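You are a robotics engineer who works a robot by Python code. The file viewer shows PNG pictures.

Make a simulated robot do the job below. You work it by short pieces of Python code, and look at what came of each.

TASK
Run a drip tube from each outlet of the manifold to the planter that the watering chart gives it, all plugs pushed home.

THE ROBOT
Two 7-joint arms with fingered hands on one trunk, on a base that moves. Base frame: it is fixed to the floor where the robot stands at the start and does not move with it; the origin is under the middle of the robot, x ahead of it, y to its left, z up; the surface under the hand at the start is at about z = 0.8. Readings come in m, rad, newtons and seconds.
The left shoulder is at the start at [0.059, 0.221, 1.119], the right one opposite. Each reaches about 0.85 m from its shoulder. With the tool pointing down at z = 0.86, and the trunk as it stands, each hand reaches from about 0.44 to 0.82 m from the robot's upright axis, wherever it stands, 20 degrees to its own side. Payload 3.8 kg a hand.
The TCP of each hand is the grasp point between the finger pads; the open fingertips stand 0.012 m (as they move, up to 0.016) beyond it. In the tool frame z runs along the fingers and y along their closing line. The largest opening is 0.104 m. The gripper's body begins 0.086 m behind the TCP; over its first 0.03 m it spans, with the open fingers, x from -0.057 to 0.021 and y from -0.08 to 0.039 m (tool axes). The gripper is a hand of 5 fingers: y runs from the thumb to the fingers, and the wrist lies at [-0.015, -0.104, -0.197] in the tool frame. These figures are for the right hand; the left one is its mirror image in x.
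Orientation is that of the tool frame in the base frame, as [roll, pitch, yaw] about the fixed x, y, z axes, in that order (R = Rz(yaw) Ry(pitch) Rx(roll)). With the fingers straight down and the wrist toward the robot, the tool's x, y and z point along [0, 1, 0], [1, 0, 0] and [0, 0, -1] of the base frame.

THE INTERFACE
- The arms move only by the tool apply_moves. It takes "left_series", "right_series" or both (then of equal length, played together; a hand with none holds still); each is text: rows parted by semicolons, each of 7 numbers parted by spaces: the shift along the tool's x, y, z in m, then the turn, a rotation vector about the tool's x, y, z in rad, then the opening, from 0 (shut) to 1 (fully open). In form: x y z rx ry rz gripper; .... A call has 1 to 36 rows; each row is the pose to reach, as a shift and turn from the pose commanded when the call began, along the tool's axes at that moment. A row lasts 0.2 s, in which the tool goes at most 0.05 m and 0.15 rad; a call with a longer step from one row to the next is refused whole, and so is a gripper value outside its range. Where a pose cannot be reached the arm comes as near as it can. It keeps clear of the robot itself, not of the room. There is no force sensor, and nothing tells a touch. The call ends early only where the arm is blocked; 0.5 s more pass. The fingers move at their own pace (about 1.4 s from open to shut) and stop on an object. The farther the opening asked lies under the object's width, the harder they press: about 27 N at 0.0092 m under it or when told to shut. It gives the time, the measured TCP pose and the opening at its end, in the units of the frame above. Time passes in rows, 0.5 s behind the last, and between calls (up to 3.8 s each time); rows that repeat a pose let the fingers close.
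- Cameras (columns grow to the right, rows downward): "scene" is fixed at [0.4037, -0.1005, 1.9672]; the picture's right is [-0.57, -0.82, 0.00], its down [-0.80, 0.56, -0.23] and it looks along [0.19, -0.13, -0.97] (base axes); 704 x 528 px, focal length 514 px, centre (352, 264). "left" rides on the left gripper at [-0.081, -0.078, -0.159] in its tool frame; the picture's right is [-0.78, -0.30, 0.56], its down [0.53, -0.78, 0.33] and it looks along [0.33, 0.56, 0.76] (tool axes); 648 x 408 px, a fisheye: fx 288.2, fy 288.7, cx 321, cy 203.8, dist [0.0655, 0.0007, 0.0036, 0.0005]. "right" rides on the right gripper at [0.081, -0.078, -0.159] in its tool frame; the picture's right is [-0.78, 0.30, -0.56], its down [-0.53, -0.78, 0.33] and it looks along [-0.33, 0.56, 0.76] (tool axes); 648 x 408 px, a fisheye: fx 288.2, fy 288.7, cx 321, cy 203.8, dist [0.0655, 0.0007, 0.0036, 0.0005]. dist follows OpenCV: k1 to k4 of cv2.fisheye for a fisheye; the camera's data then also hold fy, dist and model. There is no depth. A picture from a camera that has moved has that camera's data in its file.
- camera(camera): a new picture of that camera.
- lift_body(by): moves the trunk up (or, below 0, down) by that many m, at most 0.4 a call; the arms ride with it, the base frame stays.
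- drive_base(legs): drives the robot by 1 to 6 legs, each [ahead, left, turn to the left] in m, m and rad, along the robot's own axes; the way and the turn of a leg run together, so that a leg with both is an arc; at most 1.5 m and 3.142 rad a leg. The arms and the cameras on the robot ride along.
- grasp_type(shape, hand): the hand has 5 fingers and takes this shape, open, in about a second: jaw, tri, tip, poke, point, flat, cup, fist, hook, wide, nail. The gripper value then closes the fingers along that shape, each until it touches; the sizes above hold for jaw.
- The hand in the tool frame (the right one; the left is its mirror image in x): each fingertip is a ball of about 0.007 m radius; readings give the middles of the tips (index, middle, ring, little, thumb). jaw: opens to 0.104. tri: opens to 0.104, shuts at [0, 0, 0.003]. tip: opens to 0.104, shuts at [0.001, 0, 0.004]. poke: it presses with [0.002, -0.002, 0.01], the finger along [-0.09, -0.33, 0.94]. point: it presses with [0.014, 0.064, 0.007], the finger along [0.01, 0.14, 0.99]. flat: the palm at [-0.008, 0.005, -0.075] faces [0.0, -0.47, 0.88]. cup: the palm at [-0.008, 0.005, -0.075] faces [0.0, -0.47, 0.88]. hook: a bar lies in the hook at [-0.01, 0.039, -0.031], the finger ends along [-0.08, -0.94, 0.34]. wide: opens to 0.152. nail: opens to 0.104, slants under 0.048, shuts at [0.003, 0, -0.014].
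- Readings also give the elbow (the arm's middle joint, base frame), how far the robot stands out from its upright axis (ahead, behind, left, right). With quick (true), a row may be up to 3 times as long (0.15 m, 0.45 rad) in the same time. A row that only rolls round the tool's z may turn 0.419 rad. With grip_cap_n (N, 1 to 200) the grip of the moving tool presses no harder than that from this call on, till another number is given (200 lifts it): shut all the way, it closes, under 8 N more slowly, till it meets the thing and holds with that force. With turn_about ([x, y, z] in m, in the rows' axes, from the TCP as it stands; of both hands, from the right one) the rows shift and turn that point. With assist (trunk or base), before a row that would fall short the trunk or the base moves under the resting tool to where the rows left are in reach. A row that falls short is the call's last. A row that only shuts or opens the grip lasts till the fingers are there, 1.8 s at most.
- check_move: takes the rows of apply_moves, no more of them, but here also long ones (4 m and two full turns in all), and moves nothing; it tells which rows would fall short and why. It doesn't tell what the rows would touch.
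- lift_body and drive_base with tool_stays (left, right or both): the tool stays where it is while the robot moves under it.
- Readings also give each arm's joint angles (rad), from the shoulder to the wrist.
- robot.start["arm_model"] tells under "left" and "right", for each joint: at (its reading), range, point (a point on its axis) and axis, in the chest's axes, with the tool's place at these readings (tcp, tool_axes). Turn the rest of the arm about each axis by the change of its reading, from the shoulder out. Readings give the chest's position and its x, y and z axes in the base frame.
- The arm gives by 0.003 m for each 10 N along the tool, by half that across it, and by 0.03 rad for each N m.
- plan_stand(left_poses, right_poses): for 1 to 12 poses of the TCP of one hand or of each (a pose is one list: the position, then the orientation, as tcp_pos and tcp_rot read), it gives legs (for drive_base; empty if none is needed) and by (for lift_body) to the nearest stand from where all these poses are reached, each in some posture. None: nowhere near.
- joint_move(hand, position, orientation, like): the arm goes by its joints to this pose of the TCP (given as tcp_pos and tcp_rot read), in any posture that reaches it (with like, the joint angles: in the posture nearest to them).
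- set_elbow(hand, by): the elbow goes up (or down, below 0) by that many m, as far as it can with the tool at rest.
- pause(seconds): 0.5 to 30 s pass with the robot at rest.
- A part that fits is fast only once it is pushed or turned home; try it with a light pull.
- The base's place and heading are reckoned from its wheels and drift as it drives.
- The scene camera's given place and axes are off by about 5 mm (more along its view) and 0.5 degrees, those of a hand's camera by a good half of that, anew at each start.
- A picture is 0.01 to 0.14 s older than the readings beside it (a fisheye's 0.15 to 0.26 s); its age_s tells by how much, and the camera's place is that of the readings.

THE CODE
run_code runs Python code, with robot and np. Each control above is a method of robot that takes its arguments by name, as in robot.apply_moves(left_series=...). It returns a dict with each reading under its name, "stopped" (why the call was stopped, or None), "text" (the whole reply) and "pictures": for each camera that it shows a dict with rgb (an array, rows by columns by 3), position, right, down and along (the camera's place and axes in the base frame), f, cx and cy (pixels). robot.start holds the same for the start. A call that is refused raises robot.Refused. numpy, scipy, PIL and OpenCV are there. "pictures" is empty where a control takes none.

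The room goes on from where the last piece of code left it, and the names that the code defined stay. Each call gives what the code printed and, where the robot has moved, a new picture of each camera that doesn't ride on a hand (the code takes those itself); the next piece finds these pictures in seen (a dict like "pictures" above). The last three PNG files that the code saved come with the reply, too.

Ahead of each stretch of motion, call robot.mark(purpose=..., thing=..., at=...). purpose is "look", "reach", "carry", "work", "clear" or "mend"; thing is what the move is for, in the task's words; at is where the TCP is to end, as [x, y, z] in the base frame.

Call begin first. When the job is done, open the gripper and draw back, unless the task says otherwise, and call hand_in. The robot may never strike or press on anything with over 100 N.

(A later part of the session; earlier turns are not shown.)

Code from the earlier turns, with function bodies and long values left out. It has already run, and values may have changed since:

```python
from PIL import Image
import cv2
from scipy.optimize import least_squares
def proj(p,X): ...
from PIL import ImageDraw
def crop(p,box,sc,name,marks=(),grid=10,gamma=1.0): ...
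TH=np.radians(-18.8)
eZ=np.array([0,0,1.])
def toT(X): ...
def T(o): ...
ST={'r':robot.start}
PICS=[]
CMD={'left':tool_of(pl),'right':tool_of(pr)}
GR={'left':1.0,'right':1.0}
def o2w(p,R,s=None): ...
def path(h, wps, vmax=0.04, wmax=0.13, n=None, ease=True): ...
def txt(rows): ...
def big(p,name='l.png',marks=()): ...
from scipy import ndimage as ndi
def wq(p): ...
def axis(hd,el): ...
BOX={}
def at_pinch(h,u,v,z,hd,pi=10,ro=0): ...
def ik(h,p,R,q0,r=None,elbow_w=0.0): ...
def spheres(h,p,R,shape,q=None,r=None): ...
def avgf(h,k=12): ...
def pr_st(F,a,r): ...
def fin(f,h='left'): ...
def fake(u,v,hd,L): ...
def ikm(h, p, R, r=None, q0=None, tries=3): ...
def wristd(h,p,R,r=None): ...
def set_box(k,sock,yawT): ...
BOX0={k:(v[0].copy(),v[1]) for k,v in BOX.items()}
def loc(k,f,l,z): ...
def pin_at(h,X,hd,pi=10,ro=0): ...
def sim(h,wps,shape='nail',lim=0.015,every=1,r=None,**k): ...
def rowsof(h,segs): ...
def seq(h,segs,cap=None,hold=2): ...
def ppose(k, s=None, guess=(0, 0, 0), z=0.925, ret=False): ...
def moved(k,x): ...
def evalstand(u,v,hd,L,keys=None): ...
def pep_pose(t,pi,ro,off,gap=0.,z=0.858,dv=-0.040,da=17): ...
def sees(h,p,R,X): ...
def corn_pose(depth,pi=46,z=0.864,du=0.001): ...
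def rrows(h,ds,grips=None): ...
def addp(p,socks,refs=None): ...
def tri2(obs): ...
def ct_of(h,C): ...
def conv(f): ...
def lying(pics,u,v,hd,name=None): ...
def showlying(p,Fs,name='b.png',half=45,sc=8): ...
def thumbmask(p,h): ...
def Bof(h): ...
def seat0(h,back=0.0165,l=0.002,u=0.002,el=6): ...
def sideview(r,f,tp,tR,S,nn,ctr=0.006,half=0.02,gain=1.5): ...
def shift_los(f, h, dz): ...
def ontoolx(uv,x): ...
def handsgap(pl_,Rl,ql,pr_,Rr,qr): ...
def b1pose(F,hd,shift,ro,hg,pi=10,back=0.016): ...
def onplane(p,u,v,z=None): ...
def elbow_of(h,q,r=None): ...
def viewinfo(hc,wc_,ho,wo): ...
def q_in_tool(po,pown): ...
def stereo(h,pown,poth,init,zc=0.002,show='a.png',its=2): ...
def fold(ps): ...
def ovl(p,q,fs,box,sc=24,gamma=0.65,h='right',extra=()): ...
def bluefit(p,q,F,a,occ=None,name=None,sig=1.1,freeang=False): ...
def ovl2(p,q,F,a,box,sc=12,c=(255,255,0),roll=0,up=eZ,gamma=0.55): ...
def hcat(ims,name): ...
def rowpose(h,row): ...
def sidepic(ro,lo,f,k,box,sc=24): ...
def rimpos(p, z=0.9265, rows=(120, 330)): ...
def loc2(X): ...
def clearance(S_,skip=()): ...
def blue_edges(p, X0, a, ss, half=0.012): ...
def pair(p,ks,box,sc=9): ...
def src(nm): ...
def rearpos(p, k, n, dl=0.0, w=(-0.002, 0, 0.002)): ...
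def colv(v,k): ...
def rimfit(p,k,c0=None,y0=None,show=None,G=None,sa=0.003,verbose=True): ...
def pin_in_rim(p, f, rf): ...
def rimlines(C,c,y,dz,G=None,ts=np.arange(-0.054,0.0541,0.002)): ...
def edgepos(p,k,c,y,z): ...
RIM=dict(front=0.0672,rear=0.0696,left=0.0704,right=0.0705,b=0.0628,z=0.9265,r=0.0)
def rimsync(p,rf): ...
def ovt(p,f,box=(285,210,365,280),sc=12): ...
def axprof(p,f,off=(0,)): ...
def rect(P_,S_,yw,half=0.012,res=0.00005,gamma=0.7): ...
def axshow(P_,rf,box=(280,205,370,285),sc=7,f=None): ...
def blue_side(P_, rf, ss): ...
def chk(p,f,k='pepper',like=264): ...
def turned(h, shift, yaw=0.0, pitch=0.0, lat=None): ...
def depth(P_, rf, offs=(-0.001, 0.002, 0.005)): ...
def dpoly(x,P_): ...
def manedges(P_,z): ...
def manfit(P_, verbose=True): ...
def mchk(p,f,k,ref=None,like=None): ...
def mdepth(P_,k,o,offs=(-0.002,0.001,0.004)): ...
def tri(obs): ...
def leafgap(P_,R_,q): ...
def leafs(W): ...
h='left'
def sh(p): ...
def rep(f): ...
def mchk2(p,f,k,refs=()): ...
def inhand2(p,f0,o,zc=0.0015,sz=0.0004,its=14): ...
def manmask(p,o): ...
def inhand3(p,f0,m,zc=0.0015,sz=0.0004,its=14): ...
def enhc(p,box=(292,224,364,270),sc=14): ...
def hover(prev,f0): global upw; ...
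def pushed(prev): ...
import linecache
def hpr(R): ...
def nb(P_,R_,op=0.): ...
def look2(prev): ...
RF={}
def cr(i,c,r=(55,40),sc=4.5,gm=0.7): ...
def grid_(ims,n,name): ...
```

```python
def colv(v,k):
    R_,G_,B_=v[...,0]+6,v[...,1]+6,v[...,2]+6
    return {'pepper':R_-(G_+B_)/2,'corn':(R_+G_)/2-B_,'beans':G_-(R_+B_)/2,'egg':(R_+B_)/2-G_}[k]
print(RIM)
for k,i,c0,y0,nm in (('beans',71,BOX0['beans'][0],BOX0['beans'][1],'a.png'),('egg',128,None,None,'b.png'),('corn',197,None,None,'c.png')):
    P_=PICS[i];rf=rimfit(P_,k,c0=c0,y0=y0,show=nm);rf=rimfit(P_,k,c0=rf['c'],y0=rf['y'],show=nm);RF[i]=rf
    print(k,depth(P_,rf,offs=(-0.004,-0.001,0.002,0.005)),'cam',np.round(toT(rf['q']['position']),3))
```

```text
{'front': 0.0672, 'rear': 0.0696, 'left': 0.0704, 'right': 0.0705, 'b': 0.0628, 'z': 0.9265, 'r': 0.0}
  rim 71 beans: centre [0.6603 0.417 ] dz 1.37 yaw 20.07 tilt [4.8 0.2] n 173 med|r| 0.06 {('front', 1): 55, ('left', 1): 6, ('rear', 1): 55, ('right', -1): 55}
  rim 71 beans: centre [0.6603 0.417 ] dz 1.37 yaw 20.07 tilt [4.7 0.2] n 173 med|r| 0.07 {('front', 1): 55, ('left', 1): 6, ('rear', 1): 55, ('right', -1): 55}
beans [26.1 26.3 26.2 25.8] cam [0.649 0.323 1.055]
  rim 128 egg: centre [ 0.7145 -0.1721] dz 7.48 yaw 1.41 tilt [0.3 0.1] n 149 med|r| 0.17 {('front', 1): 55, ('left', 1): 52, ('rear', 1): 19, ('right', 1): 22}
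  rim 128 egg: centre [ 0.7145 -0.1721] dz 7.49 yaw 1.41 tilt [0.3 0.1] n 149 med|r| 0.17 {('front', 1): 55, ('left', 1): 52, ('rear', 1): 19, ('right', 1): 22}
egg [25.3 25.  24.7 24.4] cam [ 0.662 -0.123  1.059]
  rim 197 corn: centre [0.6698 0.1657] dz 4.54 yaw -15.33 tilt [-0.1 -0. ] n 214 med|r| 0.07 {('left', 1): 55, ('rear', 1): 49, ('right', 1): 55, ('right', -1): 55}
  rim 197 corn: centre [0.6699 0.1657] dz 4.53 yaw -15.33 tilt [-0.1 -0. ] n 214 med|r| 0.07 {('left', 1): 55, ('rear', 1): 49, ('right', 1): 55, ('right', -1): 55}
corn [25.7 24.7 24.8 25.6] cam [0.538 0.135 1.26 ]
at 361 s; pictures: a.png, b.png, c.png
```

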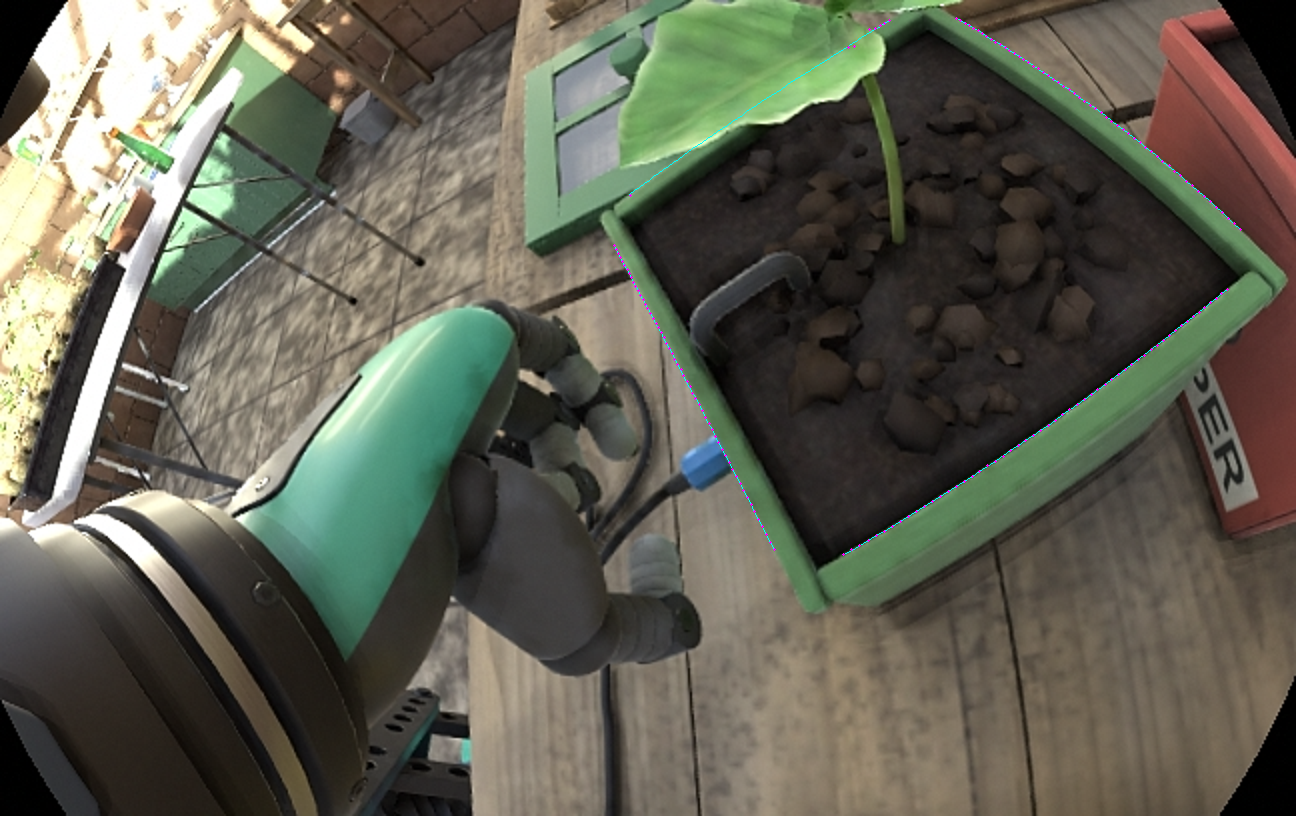

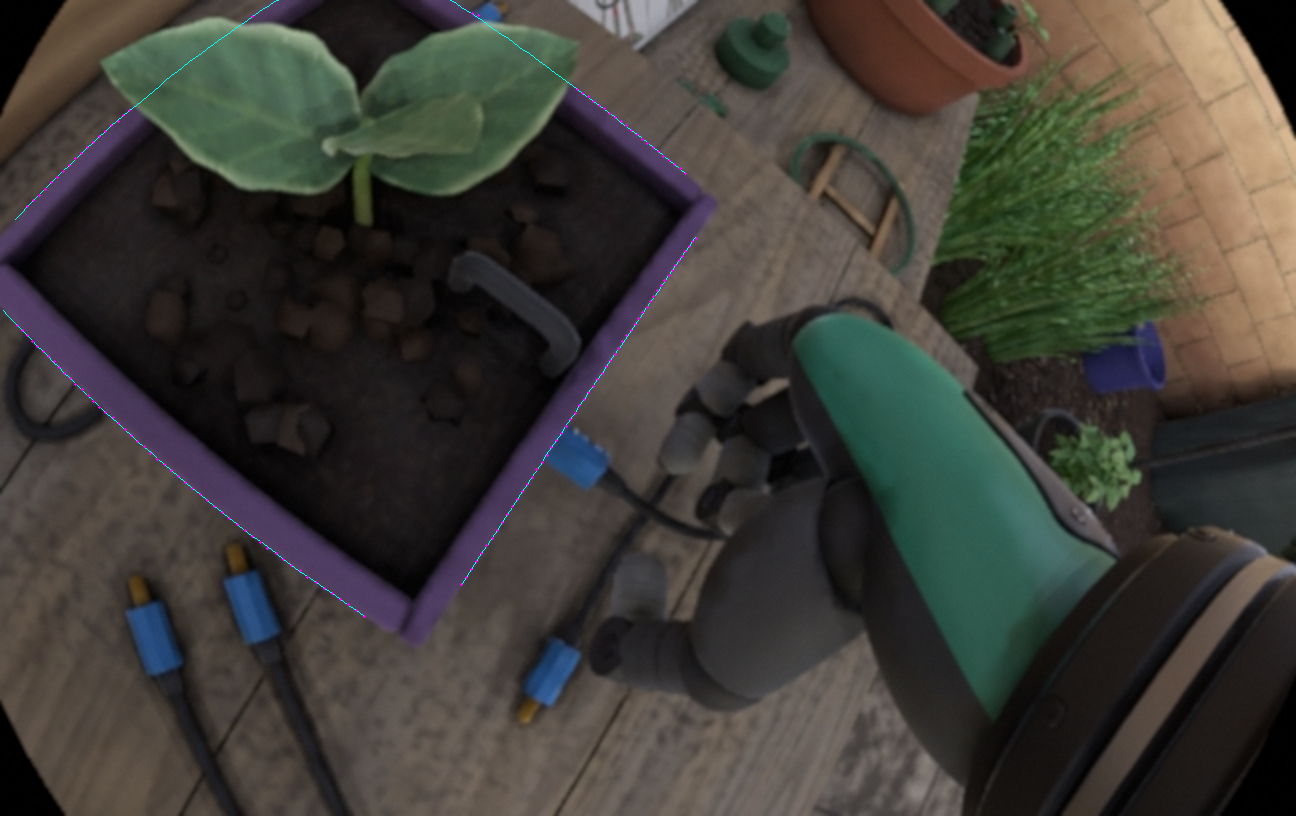

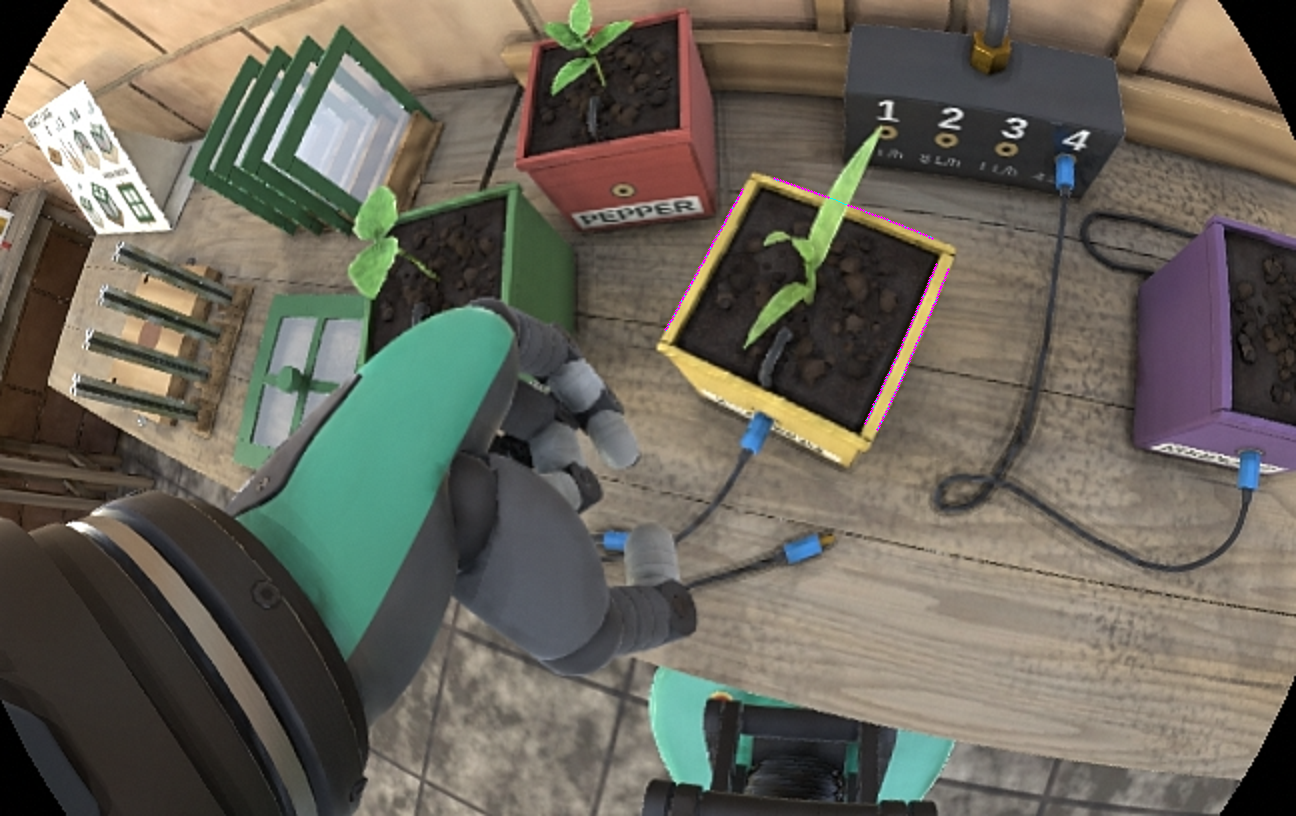

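```python
for i in (102,133,151,178,187,196,248,290,331,334):
    P_=PICS[i]
    for k in ('beans','pepper','corn'):
        if k=='pepper' and i<288: continue
        if k=='corn' and i<240: continue
        old=(k=='beans' and i<230)
        try:
            rf=rimfit(P_,k,c0=BOX0[k][0] if old else None,y0=BOX0[k][1] if old else None,verbose=False);rf=rimfit(P_,k,c0=rf['c'],y0=rf['y'],verbose=True)
            print('      ',i,k,depth(P_,rf,offs=(-0.004,-0.001,0.002,0.005)))
        except Exception as e: print(i,k,'fail',repr(e)[:60])
grid_([cr(133,(133,352),(40,30),6),cr(187,(200,80),(40,30),6),cr(196,(197,81),(40,30),6),cr(331,(220,244),(40,30),6),cr(290,(217,258),(40,30),6),cr(299,(112,168),(40,30),6),cr(331,(394,153),(40,30),6),cr(290,(372,219),(40,30),6),cr(328,(144,186),(40,30),6)],3,'f.png')
```

```text
numpy/_core/fromnumeric.py:3860: RuntimeWarning: Mean of empty slice.
  return _methods._mean(a, axis=axis, dtype=dtype,
numpy/_core/_methods.py:144: RuntimeWarning: invalid value encountered in scalar divide
  ret = ret.dtype.type(ret / rcount)
  rim 102 beans: centre [0.285  0.2504] dz 0.00 yaw 15.49 tilt [0. 0.] n 0 med|r| nan {('front', 1): 0, ('left', 1): 0, ('right', 1): 0}
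       102 beans [42. 42. 42. 42.]
  rim 133 beans: centre [0.4844 0.3665] dz 0.00 yaw 13.86 tilt [0. 0.] n 0 med|r| nan {('front', 1): 0, ('left', 1): 0, ('rear', 1): 0, ('right', -1): 0}
       133 beans [42. 42. 42. 42.]
  rim 151 beans: centre [0.591  0.0272] dz 63.33 yaw 98.07 tilt [-0.  0.] n 0 med|r| nan {('front', 1): 0, ('left', 1): 0, ('right', 1): 0}
       151 beans [30.4 38.6 41.7 20.8]
  rim 178 beans: centre [0.826  0.4559] dz 0.00 yaw 9.81 tilt [0. 0.] n 0 med|r| nan {('left', 1): 0, ('rear', 1): 0, ('right', -1): 0}
       178 beans [42. 42. 42. 42.]
  rim 187 beans: centre [0.7542 0.4662] dz 0.00 yaw 7.95 tilt [0. 0.] n 0 med|r| nan {('left', 1): 0, ('rear', 1): 0, ('right', -1): 0}
       187 beans [26.  28.8 26.6 26.1]
  rim 196 beans: centre [0.6084 0.4241] dz 4.67 yaw 4.48 tilt [-0.  44.6] n 101 med|r| 0.09 {('front', 1): 44, ('left', 1): 21, ('rear', 1): 0, ('right', -1): 35}
       196 beans [22.  21.3 32.8 31.9]
  rim 248 beans: centre [0.6583 0.4488] dz 1.93 yaw 15.58 tilt [0. 0.] n 89 med|r| 0.07 {('front', 1): 17, ('left', 1): 47, ('right', -1): 25}
       248 beans [20.  38.3 42.  32.1]
  rim 248 corn: centre [ 0.1695 -0.0733] dz 0.00 yaw -11.09 tilt [0. 0.] n 0 med|r| nan {('front', 1): 0, ('right', 1): 0}
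       248 corn [42. 42. 42. 42.]
  rim 290 beans: centre [  3.6266 -11.4812] dz 13929.27 yaw -12.36 tilt [-0.  0.] n 0 med|r| nan {('rear', 1): 0, ('right', 1): 0}
       290 beans [42. 42. 42. 42.]
  rim 290 pepper: centre [0.8513 0.3533] dz 1.18 yaw 13.48 tilt [ 0.2 -0. ] n 155 med|r| 0.06 {('left', 1): 53, ('rear', 1): 47, ('right', -1): 55}
       290 pepper [25.8 25.7 25.4 25.3]
  rim 290 corn: centre [1.2015 0.4696] dz 412.43 yaw 122.53 tilt [-0.  0.] n 0 med|r| nan {('front', 1): 0, ('rear', 1): 0, ('right', 1): 0}
       290 corn [42. 42. 42. 42.]
  rim 331 beans: centre [0.6584 0.4469] dz 2.28 yaw 15.74 tilt [-0.  0.] n 117 med|r| 0.03 {('front', 1): 0, ('left', 1): 42, ('rear', 1): 55, ('right', -1): 19}
       331 beans [28.2 26.2 36.8 39.8]
  rim 331 pepper: centre [0.8522 0.3556] dz 2.11 yaw 13.63 tilt [ 0.  -0.1] n 101 med|r| 0.03 {('left', 1): 46, ('rear', 1): 0, ('right', -1): 55}
       331 pepper [24.4 24.8 24.6 26.2]
  rim 331 corn: centre [0.6808 0.1886] dz 1.97 yaw -15.31 tilt [ 0. -0.] n 82 med|r| 0.03 {('front', 1): 23, ('left', 1): 6, ('rear', 1): 53, ('right', 1): 0}
       331 corn [20.6 38.  20.6 20.6]
  rim 334 beans: centre [0.6563 0.4444] dz 1.33 yaw 15.68 tilt [ 0.2 -0.4] n 118 med|r| 0.04 {('front', 1): 0, ('left', 1): 42, ('rear', 1): 55, ('right', -1): 19}
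       334 beans [27.  26.3 28.8 39.9]
  rim 334 pepper: centre [0.8541 0.354 ] dz 0.57 yaw 13.55 tilt [ 0.1 -0.3] n 99 med|r| 0.05 {('left', 1): 44, ('rear', 1): 0, ('right', -1): 55}
       334 pepper [28.6 29.1 28.9 30.6]
  rim 334 corn: centre [0.6786 0.1861] dz 1.69 yaw -15.29 tilt [ 0.1 -0. ] n 82 med|r| 0.03 {('front', 1): 23, ('left', 1): 6, ('rear', 1): 53, ('right', 1): 0}
       334 corn [20.7 20.7 20.6 20.7]
at 361 s; pictures: f.png
```

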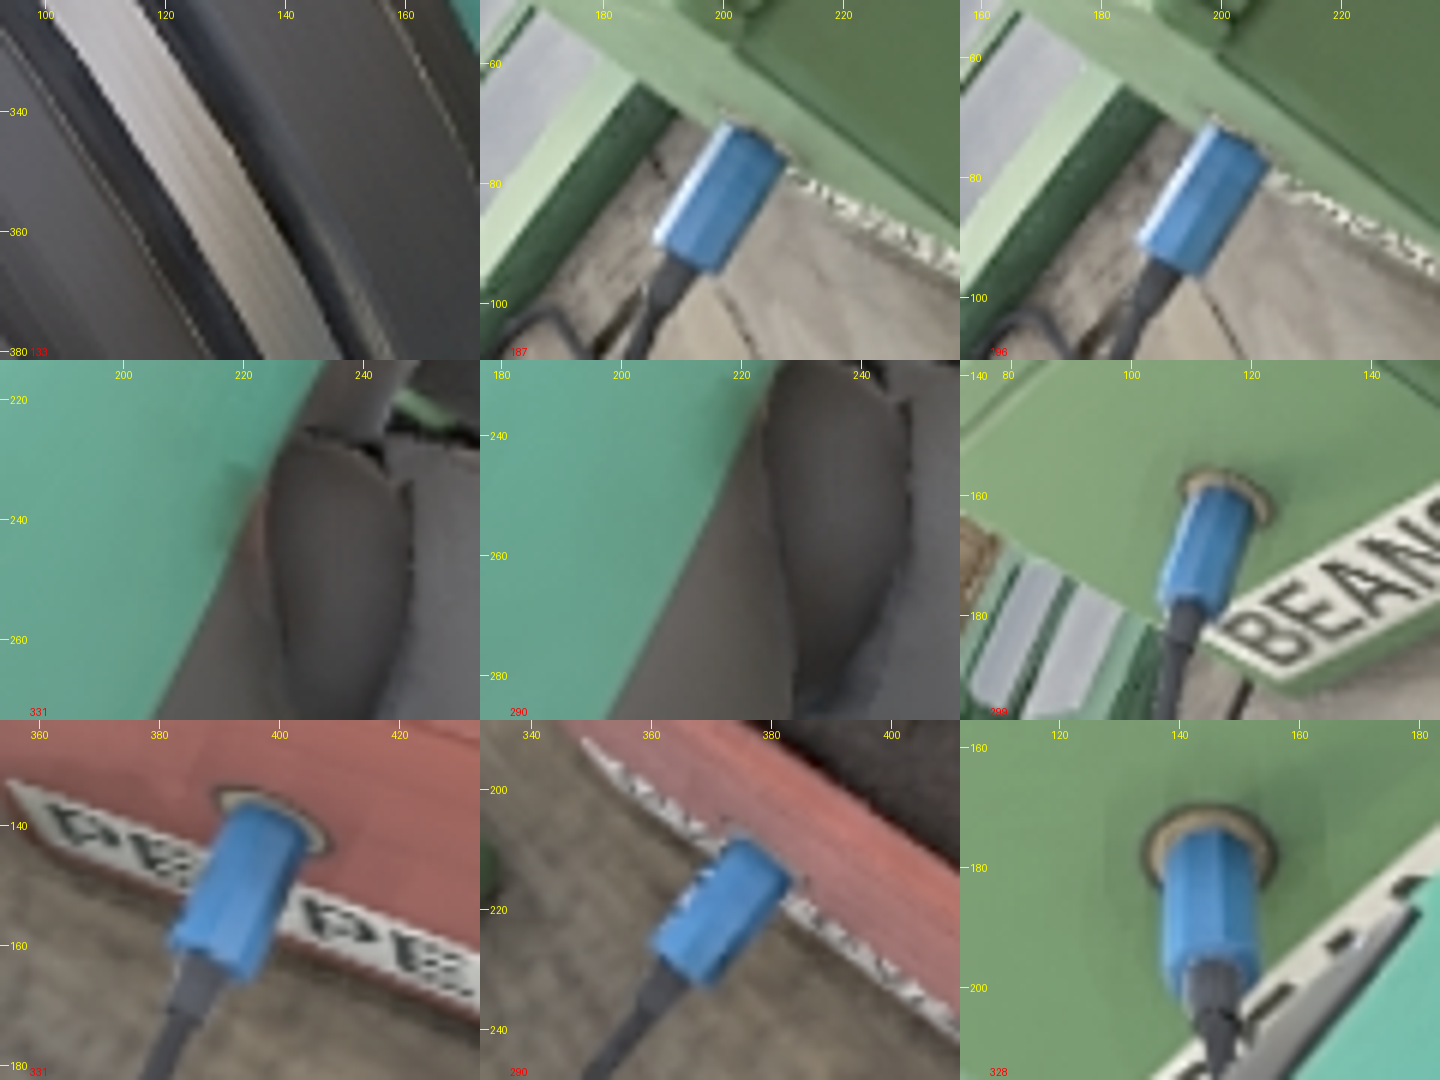

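```python
def plugview(P_,k,sc=14,pose=None,q=None):
    c,y=pose or BOX[k][:2];nn=axis(y,0);ll=np.cross(eZ,nn);q=q or wq(P_);Sp=np.r_[c[:2],0.8644]-nn*0.068+ll*0.00085
    im=P_.get('f32',P_['rgb']).astype(np.float32)
    for it in range(2):
        C=q['position']-Sp;dist=np.linalg.norm(C);C/=dist;ex=nn-C*(nn@C);ex/=np.linalg.norm(ex);ey=np.cross(C,ex);al=np.arcsin(-nn@C)
        xs=np.arange(-0.040,0.020,0.001/sc);ys=np.arange(0.018,-0.018,-0.001/sc)
        uv=proj(q,(Sp+xs[None,:,None]*ex+ys[:,None,None]*ey).reshape(-1,3)).reshape(len(ys),len(xs),2).astype(np.float32)
        v=cv2.remap(im,uv[...,0],uv[...,1],cv2.INTER_CUBIC);b=(v[...,2]-v[...,0])/(v.sum(2)+40)>0.14
        lab,n=ndi.label(b)
        if n==0: return None
        b=lab==(1+np.argmax(ndi.sum(b,lab,range(1,n+1))));yy,xx=np.nonzero(b)
        if it==0: Sp=Sp+ey*ys[yy].mean()+ex*(xs[xx].mean()+0.0125*np.cos(al))
    return dict(v=v,xs=xs,ys=ys,al=al,dist=dist,id=P_['id'],k=k)
def pvshow(d):
    v=d['v'];I_=Image.fromarray((255*(v/np.percentile(v,99.5)).clip(0,1)**0.8).astype(np.uint8));dr=ImageDraw.Draw(I_)
    for x in range(-40,20,5):
        X=np.searchsorted(d['xs'],x/1000);dr.line([(X,0),(X,10)],fill=(255,255,0));dr.text((X-5,12),str(x),fill=(255,255,0))
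    dr.text((5,I_.height-14),f"{d['id']} {d['k']} angle {np.degrees(d['al']):.0f} dist {d['dist']*1000:.0f}",fill=(255,0,0));return I_.resize((I_.width*5//8,I_.height*5//8),Image.LANCZOS)
L=[(187,'beans'),(299,'beans'),(328,'beans'),(331,'pepper'),(290,'pepper'),(283,'pepper'),(197,'corn'),(197,'egg'),(352,'egg')]
for k in ('corn','egg'):
    c,y=BOX[k][:2];nn=axis(y,0);X=np.r_[c[:2],0.8644]-nn*0.08;out=[]
    for P_ in PICS[(197 if k=='corn' else 128):]:
        if P_['cam']=='scene': continue
        q=wq(P_);v=q['position']-X;dist=np.linalg.norm(v);uv=proj(q,X[None])[0];ang=np.degrees(np.arcsin(-v@nn/dist))
        if dist<0.5 and 15<uv[0]<635 and 15<uv[1]<395 and -3<ang<55: out.append(f"{P_['id']}{P_['cam'][0]}{'A' if 'f32' in P_ else ''}:{int(dist*1000)}/{int(ang)}{tuple(int(x) for x in uv)}")
    print(k,' '.join(out))
PV=[plugview(PICS[i],k) for i,k in L];grid_([pvshow(d) for d in PV if d],3,'f.png')
```

```text
corn 197l:403/5(378, 214) 297l:207/20(261, 125) 298lA:211/20(260, 124) 299lA:211/20(260, 124) 302l:198/22(252, 106)
egg 130r:209/46(479, 261) 131rA:209/46(481, 262) 134r:202/40(479, 196) 135r:201/40(478, 195) 138r:202/40(479, 196) 139r:301/48(415, 161) 141r:301/48(414, 160) 144r:301/48(413, 159) 147r:301/48(414, 161) 149l:478/15(506, 96) 150r:328/29(469, 255) 151lA:478/16(506, 96) 152rA:329/29(469, 254) 154l:475/15(504, 96) 156l:473/20(505, 130) 158lA:473/20(505, 130) 162lA:474/20(504, 129) 165lA:474/20(504, 130) 168lA:474/20(505, 130) 171l:292/3(569, 268) 172r:320/17(238, 297) 173lA:293/3(568, 271) 174rA:319/17(237, 298) 177r:327/49(337, 175) 179rA:326/48(336, 176) 182rA:326/48(336, 175) 185rA:327/48(336, 176) 188rA:327/48(336, 176) 198r:328/48(336, 173) 199l:417/10(486, 206) 200r:323/49(341, 178) 201l:440/14(284, 213)
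at 361 s; pictures: f.png
```

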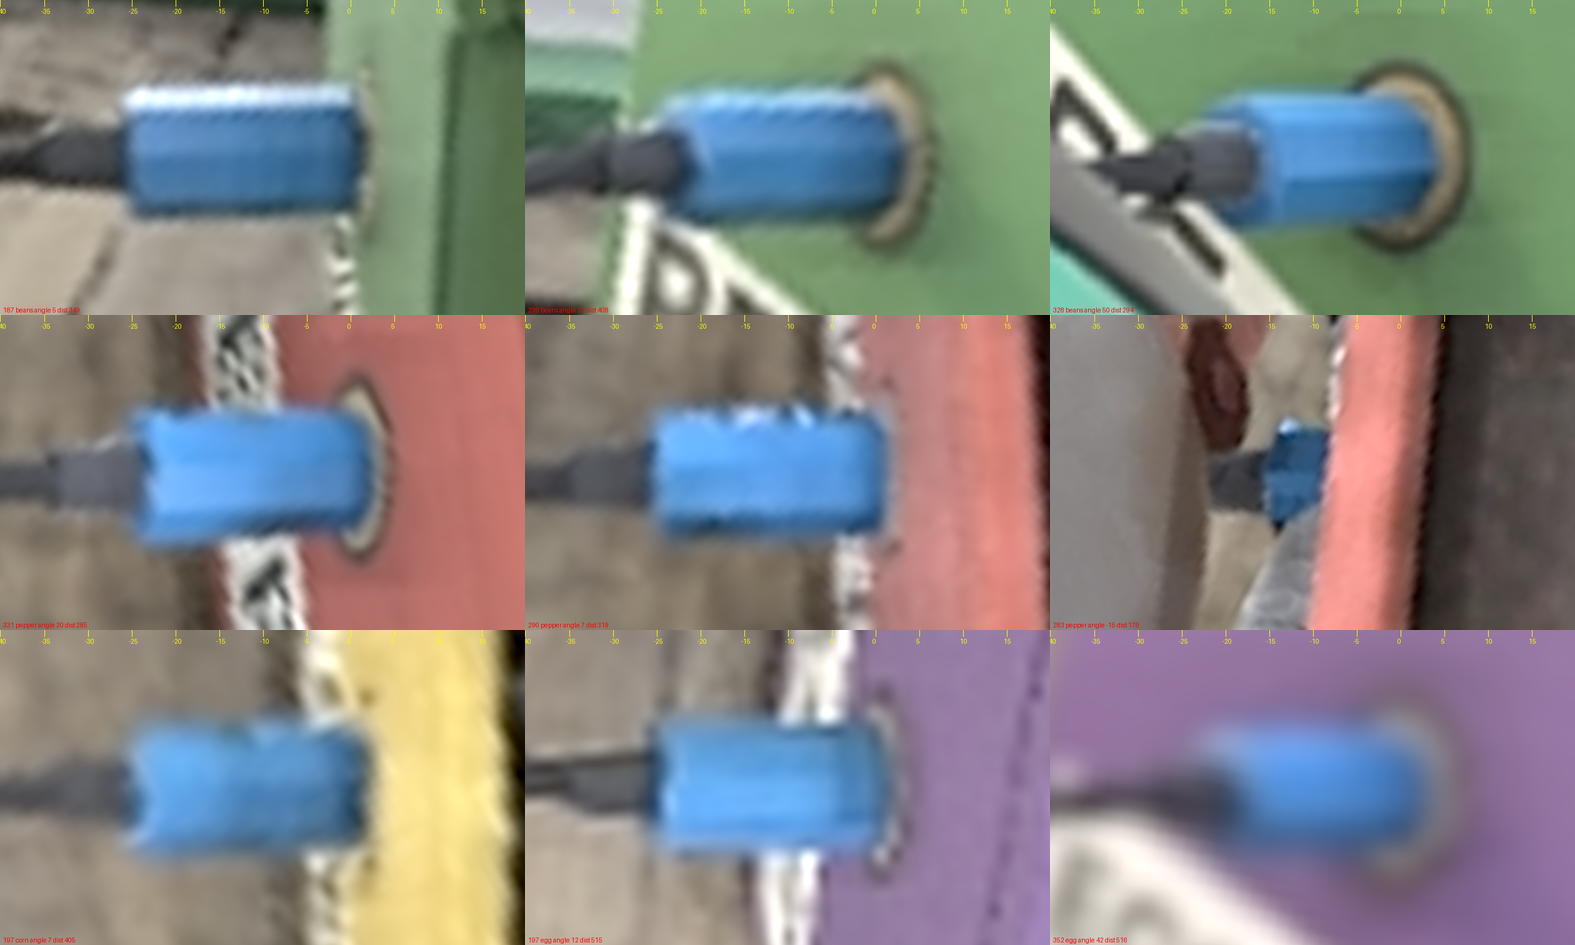

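```python
def gapfit(d,R=(0.0108,0.0094),free=False):
    xs,ys=d['xs'][::2]*1000,d['ys'][::2]*1000;v=cv2.cvtColor(d['v'][::2,::2].astype(np.float32)/255,cv2.COLOR_RGB2YCrCb)*255;X,Y=np.meshgrid(xs,ys);sa,ca=np.sin(d['al']),np.cos(d['al']);px=d['dist']/288*1000;st=abs(xs[1]-xs[0])
    m=(X>-1.5)&(X<11*sa+4.5)&(np.abs(Y)<13)
    def ell(x0,y0,r):
        yy=np.clip(np.abs(Y-y0),0,r);hw=sa*np.sqrt(r*r-yy*yy);return np.clip((hw-np.abs(X-x0))/st+.5,0,1)*np.clip((r-np.abs(Y-y0))/st+.5,0,1)*np.clip(2*hw/st,0,1)
    def res(t,ret=False):
        x0,y0,gp,yb,rb,sl=t[:6];R1,R2=(t[6],t[7]) if free else (R[0]*1000,R[1]*1000)
        yy=np.clip(np.abs(Y-yb),0,rb);blue=np.clip((x0-gp*ca+sa*np.sqrt(rb*rb-yy*yy)-X)/st+.5,0,1)*np.clip((rb-np.abs(Y-yb))/st+.5,0,1)
        a=ell(x0,y0,R1);b=ell(x0,y0,R2);pin=np.clip((2.64-np.abs(Y-yb))/st+.5,0,1)*np.clip((x0+2.64*sa-X)/st+.5,0,1);b=np.maximum(b,pin);a=np.maximum(a,b)
        lay=[(1-a)*(1-blue),(1-a)*(1-blue)*Y/10,(1-a)*(1-blue)*X/10,(a-b)*(1-blue),b*(1-blue)]+[blue*np.exp(-(Y-yb-c_)**2/6) for c_ in (-6.5,-3.3,0,3.3,6.5)];out=[];M=[]
        for c in range(3):
            s=sl*px/st*(1 if c==0 else 1.6);A=np.stack([cv2.GaussianBlur(l_.astype(np.float32),(0,0),s)[m] for l_ in lay],1);k=np.linalg.lstsq(np.vstack([A,np.eye(A.shape[1])*0.01]),np.r_[v[...,c][m],np.zeros(A.shape[1])],rcond=None)[0];out.append((A@k-v[...,c][m])/(5 if c==0 else 3))
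        return np.r_[np.concatenate(out)/8,(rb-7)/0.3,(yb-y0)/0.4]
    best=None
    for x0 in (0.,1.2):
        t0=[x0,0,0.5,0,7,0.6]+([10.8,9.4] if free else []);s_=least_squares(res,t0,diff_step=None,x_scale=1,loss='soft_l1',f_scale=0.25,jac=lambda t:np.stack([(res(t+np.eye(len(t))[i]*0.04)-res(t-np.eye(len(t))[i]*0.04))/0.08 for i in range(len(t))],1),max_nfev=25)
        if best is None or s_.cost<best.cost: best=s_
    print(d['id'],d['k'],f"angle {np.degrees(d['al']):.0f} dist {d['dist']*1000:.0f} gap {best.x[2]:.2f}",np.round(best.x,2),round(best.cost,1));return best.x
for i,k in ((328,'beans'),(331,'pepper'),(299,'corn')): gapfit(plugview(PICS[i],k),free=True)
L=[(178,'beans'),(187,'beans'),(196,'beans'),(298,'beans'),(299,'beans'),(328,'beans'),(331,'pepper'),(334,'pepper'),(298,'corn'),(299,'corn'),(302,'corn'),(173,'egg'),(151,'egg'),(165,'egg'),(174,'egg')]
PV=[plugview(PICS[i],k) for i,k in L];PV=[d for d in PV if d]
grid_([pvshow(d) for d in PV],3,'f.png')
```

```text
328 beans angle 50 dist 294 gap 1.22 [-0.03  0.3   1.22 -0.45  7.23  0.89 10.02  9.9 ] 243.4
331 pepper angle 20 dist 285 gap 0.26 [ 0.85  0.44  0.26  0.08  6.74  0.75 11.14  9.35] 129.3
299 corn angle 23 dist 217 gap 0.40 [ 1.   -0.37  0.4  -0.69  7.02  0.81 10.94  9.29] 419.7
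at 361 s; pictures: f.png
```

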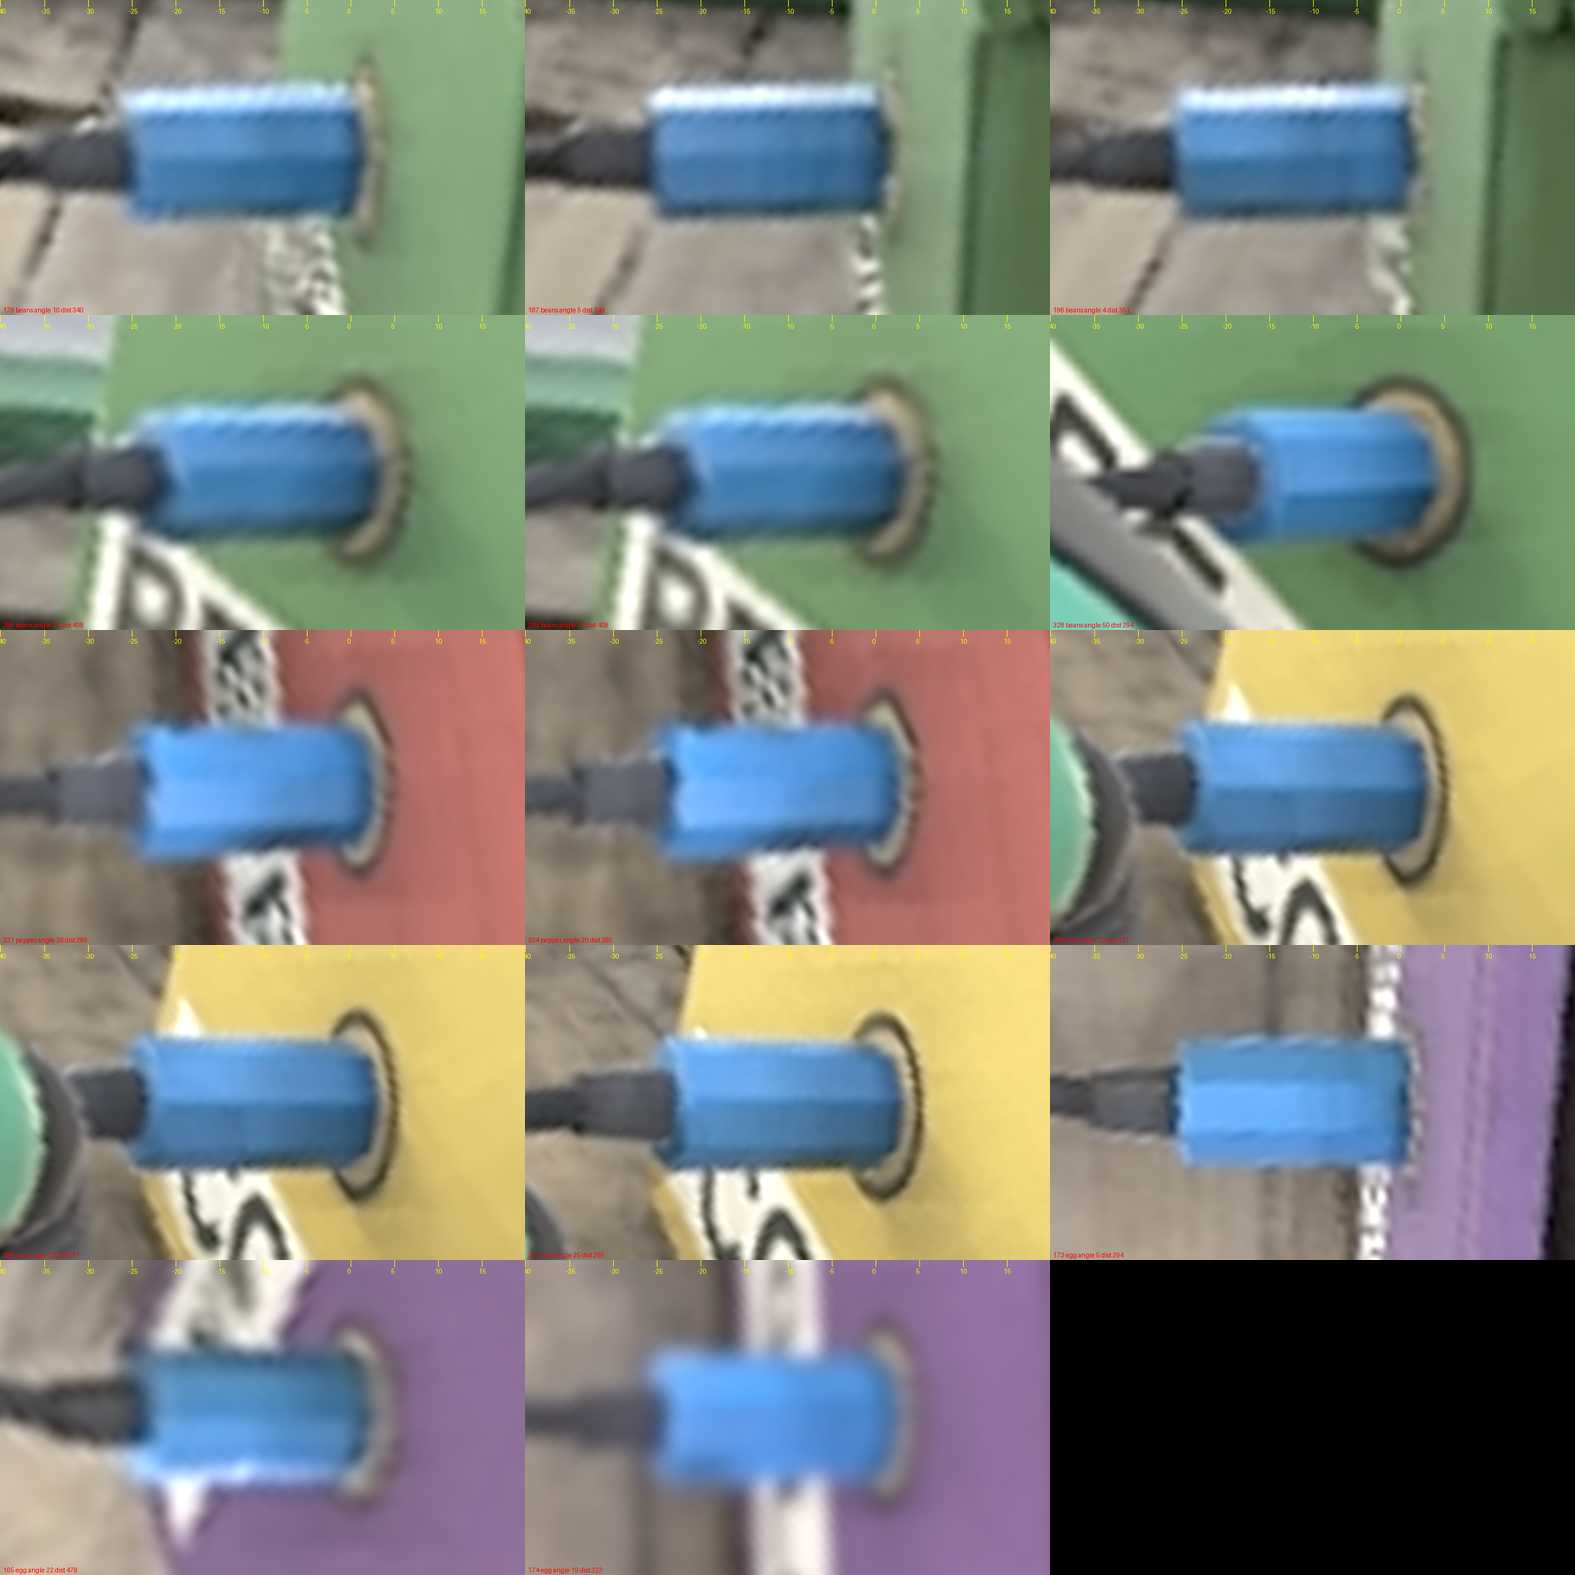

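```python
for d in PV: gapfit(d,R=(0.0109,0.0093))
```

```text
178 beans angle 10 dist 340 gap 0.68 [1.47 1.07 0.68 1.02 7.38 0.78] 171.4
187 beans angle 5 dist 349 gap 0.77 [2.1  1.17 0.77 1.17 7.25 0.74] 283.5
196 beans angle 4 dist 351 gap 0.72 [1.9  0.72 0.72 1.03 7.25 0.73] 247.8
298 beans angle 31 dist 408 gap -0.30 [ 0.82  0.08 -0.3  -0.37  6.99  0.9 ] 221.1
299 beans angle 31 dist 408 gap -0.31 [ 0.83  0.07 -0.31 -0.37  6.99  0.91] 213.5
328 beans angle 50 dist 294 gap 0.30 [-0.51  0.1   0.3  -0.27  8.06  1.03] 233.4
331 pepper angle 20 dist 285 gap 0.21 [0.86 0.48 0.21 0.11 6.75 0.77] 130.9
334 pepper angle 20 dist 286 gap 0.22 [1.   0.48 0.22 0.2  6.76 0.74] 147.2
298 corn angle 23 dist 217 gap 0.38 [ 1.   -0.36  0.38 -0.7   7.04  0.82] 434.2
299 corn angle 23 dist 217 gap 0.37 [ 0.99 -0.36  0.37 -0.71  7.05  0.82] 420.5
302 corn angle 25 dist 205 gap 0.74 [ 0.87 -0.58  0.74 -0.8   6.89  0.61] 541.9
173 egg angle 5 dist 294 gap 0.91 [ 1.5  -0.41  0.91 -0.15  6.88  0.65] 290.0
165 egg angle 22 dist 478 gap -0.06 [ 0.5   0.56 -0.06  0.6   7.08  0.69] 116.1
174 egg angle 19 dist 323 gap 0.33 [1.1  0.6  0.33 0.3  6.98 0.98] 27.2
at 361 s; pictures: none, as the robot has not moved
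```

```python
for i,k in ((290,'pepper'),(197,'corn')): gapfit(plugview(PICS[i],k),R=(0.0109,0.0093))
W=[(*at_pinch(h,0.80,0.055,0.955,2,10,5),0.2),(*at_pinch(h,0.70,0.01,0.985,-5,10,5),0.7),(*at_pinch(h,0.58,0.0,1.0,-15,10,5),1.0)]
sim(h,W,vmax=0.04,lim=0.04);leafs(W)
print(ST['r']['text'][-700:])
```

```text
290 pepper angle 7 dist 319 gap 0.49 [ 1.32  0.35  0.49 -0.08  6.87  0.79] 103.7
197 corn angle 7 dist 405 gap 0.38 [2.27 0.59 0.38 0.12 7.03 0.74] 264.2
rows 9 every row is in reach
0 [0.819 0.071 0.931] [ 1.53  0.94 -1.5   1.29  0.96 -1.73  2.28] 0.0 {'corn': (36.4, 9), 'corn_plant': (35.7, 13)}
1 [0.804 0.058 0.952] [ 1.56  0.98 -1.49  1.4   0.98 -1.79  2.31] 0.0 {}
2 [0.779 0.041 0.966] [ 1.57  1.03 -1.48  1.55  1.   -1.85  2.35] 0.0 {}
3 [0.744 0.023 0.976] [ 1.58  1.09 -1.47  1.74  1.03 -1.91  2.41] 0.0 {}
4 [0.705 0.011 0.984] [ 1.58  1.15 -1.45  1.92  1.06 -1.95  2.47] 0.0 {}
5 [0.668 0.006 0.99 ] [ 1.58  1.23 -1.44  2.08  1.09 -1.98  2.5 ] 0.0 {}
6 [0.634 0.002 0.995] [ 1.58  1.3  -1.43  2.23  1.12 -2.    2.53] 0.0 {}
7 [0.603 0.    0.998] [ 1.59  1.36 -1.43  2.36  1.14 -2.01  2.55] 0.0 {}
8 [ 0.58 -0.    1.  ] [ 1.62  1.41 -1.45  2.45  1.16 -2.01  2.56] 0.0 {}
[51, 44, 45, 50, 54, 62, 75, 91, 105, 113, 121]
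 -0.6155, 0.8894]
right_tcp_rot: [2.765, -0.365, 1.678]
right_finger_gap: 0.0
right_shape: nail
right_fingertips: [[0.0042, 0.0031, -0.014], [-0.0076, -0.0027, -0.0586], [-0.0257, -0.0035, -0.0665], [-0.0374, -0.0054, -0.0697], [0.0018, -0.0066, -0.0156]]
right_joint angles: [1.501, 1.794, -1.981, 2.368, 2.32, -0.236, -0.86]
right_elbow: [-0.2148, -0.6904, 1.1673]
left joints allow a turn about the tool's z of: [1.745, -0.698]
trunk travel left (down, up): [-0.248, 0.208]
robot x, y, heading: [0.0681, -0.2667, -0.581]
stands out: [0.612, 0.362, 0.527, 0.581]
chest position: [0.0714, -0.2667, 1.176]
chest axes: [[0.8284, -0.5483, -0.1148], [0.5519, 0.8339, -0.0001], [0.0958, -0.0633, 0.9934]]
at 361 s; pictures: scene
```

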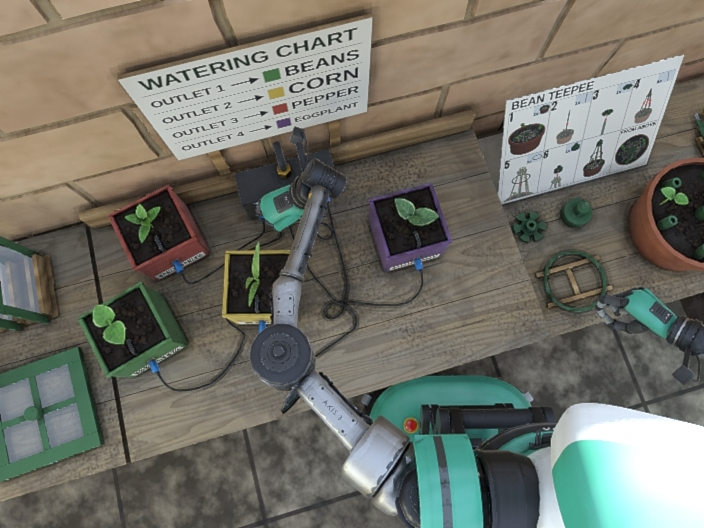

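```python
W=[(*at_pinch(h,0.805,0.055,0.955,2,13,6),0.2),(*at_pinch(h,0.735,0.015,0.99,-4,24,10),0.7),(*at_pinch(h,0.65,0.0,1.02,-12,36,14),1.0)]
sim(h,W,vmax=0.04,lim=0.04);leafs(W)
rows,(PP,RR)=path(h,W,vmax=0.04)
q=np.array(ST['r']['left_joint angles'])
for p_,R_ in zip(PP,RR): q,er=ik(h,*o2w(p_,R_),q)
S_=spheres(h,*o2w(PP[-1],RR[-1]),'nail',q);print(np.round(toT(S_[11:,:3]),2))
```

```text
rows 7 every row is in reach
0 [0.82  0.07  0.932] [ 1.53  0.95 -1.5   1.31  0.96 -1.71  2.3 ] 0.0 {'corn': (36.9, 9), 'corn_plant': (36.1, 13)}
1 [0.804 0.054 0.956] [ 1.56  1.01 -1.48  1.45  0.96 -1.76  2.35] 0.0 {}
2 [0.777 0.034 0.973] [ 1.56  1.11 -1.46  1.69  0.96 -1.77  2.47] 0.0 {}
3 [0.74  0.017 0.988] [ 1.55  1.21 -1.44  1.93  0.95 -1.77  2.59] 0.0 {}
4 [0.706 0.007 1.002] [ 1.55  1.33 -1.42  2.14  0.94 -1.74  2.67] 0.0 {}
5 [0.674 0.002 1.013] [ 1.55  1.43 -1.41  2.32  0.92 -1.71  2.74] 0.0 {}
6 [0.65 0.   1.02] [ 1.55  1.52 -1.41  2.44  0.9  -1.67  2.78] 0.0 {}
[51, 44, 47, 54, 56, 68, 83, 94]
[[ 0.63  0.04  1.06]
 [ 0.61  0.04  1.05]
 [ 0.58  0.04  1.04]
 [ 0.61  0.02  1.09]
 [ 0.57  0.02  1.06]
 [ 0.6  -0.02  1.08]
 [ 0.56 -0.02  1.11]
 [ 0.54 -0.03  1.15]
 [ 0.52 -0.04  1.18]
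 [ 0.62 -0.03  1.21]
 [ 0.59 -0.03  1.18]
 [ 0.36  0.25  1.17]
 [ 0.38  0.21  1.17]
 [ 0.41  0.17  1.17]
 [ 0.43  0.13  1.17]
 [ 0.45  0.08  1.18]
 [ 0.47  0.04  1.18]
 [ 0.49  0.    1.18]]
at 361 s; pictures: scene
```

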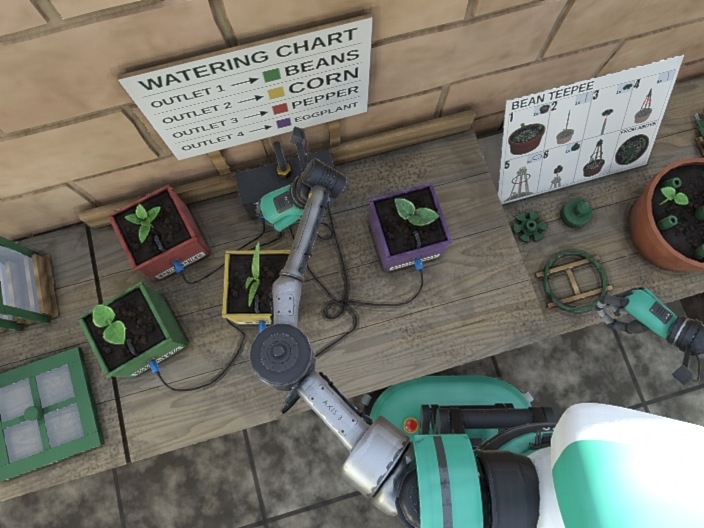

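```python
W=[(*at_pinch(h,0.805,0.055,0.955,2,12,6),0.2),(*at_pinch(h,0.735,0.012,0.995,-4,20,9),0.7),(*at_pinch(h,0.655,-0.02,1.04,-12,28,12),1.0)]
rows,(PP,RR)=path(h,W,vmax=0.04);rows=list(rows)+[rows[-1]]*2
rr=[np.r_[0,0,0,0,0,0,min(1.0,(i+1)/6)] for i in range(len(rows))]
t=robot.check_move(left_series=txt(rows),right_series=txt(rr))['text'];print(t[:200])
assert 'fall' not in t.split('\n')[0]
robot.mark(purpose='clear',thing='draw back from the manifold and open the hands',at=[float(x) for x in PP[-1]])
r=robot.apply_moves(left_series=txt(rows),right_series=txt(rr));ST['r']=r;CMD[h]=(PP[-1],RR[-1]);GR['left']=GR['right']=1.0
print(r['stopped'],r['left_finger_gap'],r['right_finger_gap'],r['left_joint angles'],r['t'])
p=avgf('left',12);big(p,'l.png');s=avgf('scene',8);crop(s,(60,130,480,430),3.6,'s.png',grid=0,gamma=0.85)
for k,gs in (('beans',(-0.005,0.033,-4)),('pepper',(0.014,-0.0385,13)),('corn',(-0.0255,0.021,-17.5)),('egg',(0.034,0,0))): ppose(k,s,gs)
```

```text
every row is in reach
left fingertips at the last pose, as now bent (base frame): [[0.624, -0.224, 1.036], [0.594, -0.221, 1.064], [0.577, -0.215, 1.064], [0.565, -0.21, 1.066], [0.609, -0.248, 1.044]
None 0.0954 0.0966 [1.585, 1.36, -1.34, 2.304, 1.028, -1.841, 2.655] 364.0
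  beans: shift u -4.8 v 32.6 mm (|33.0|) turn -4.4 cost 0.37
  pepper: shift u 13.6 v -38.6 mm (|40.9|) turn 13.2 cost 0.49
  corn: shift u -25.4 v 21.2 mm (|33.1|) turn -17.6 cost 0.59
  egg: shift u 33.6 v -0.6 mm (|33.6|) turn 0.1 cost 0.63
at 365 s; pictures: scene, l.png, s.png
```

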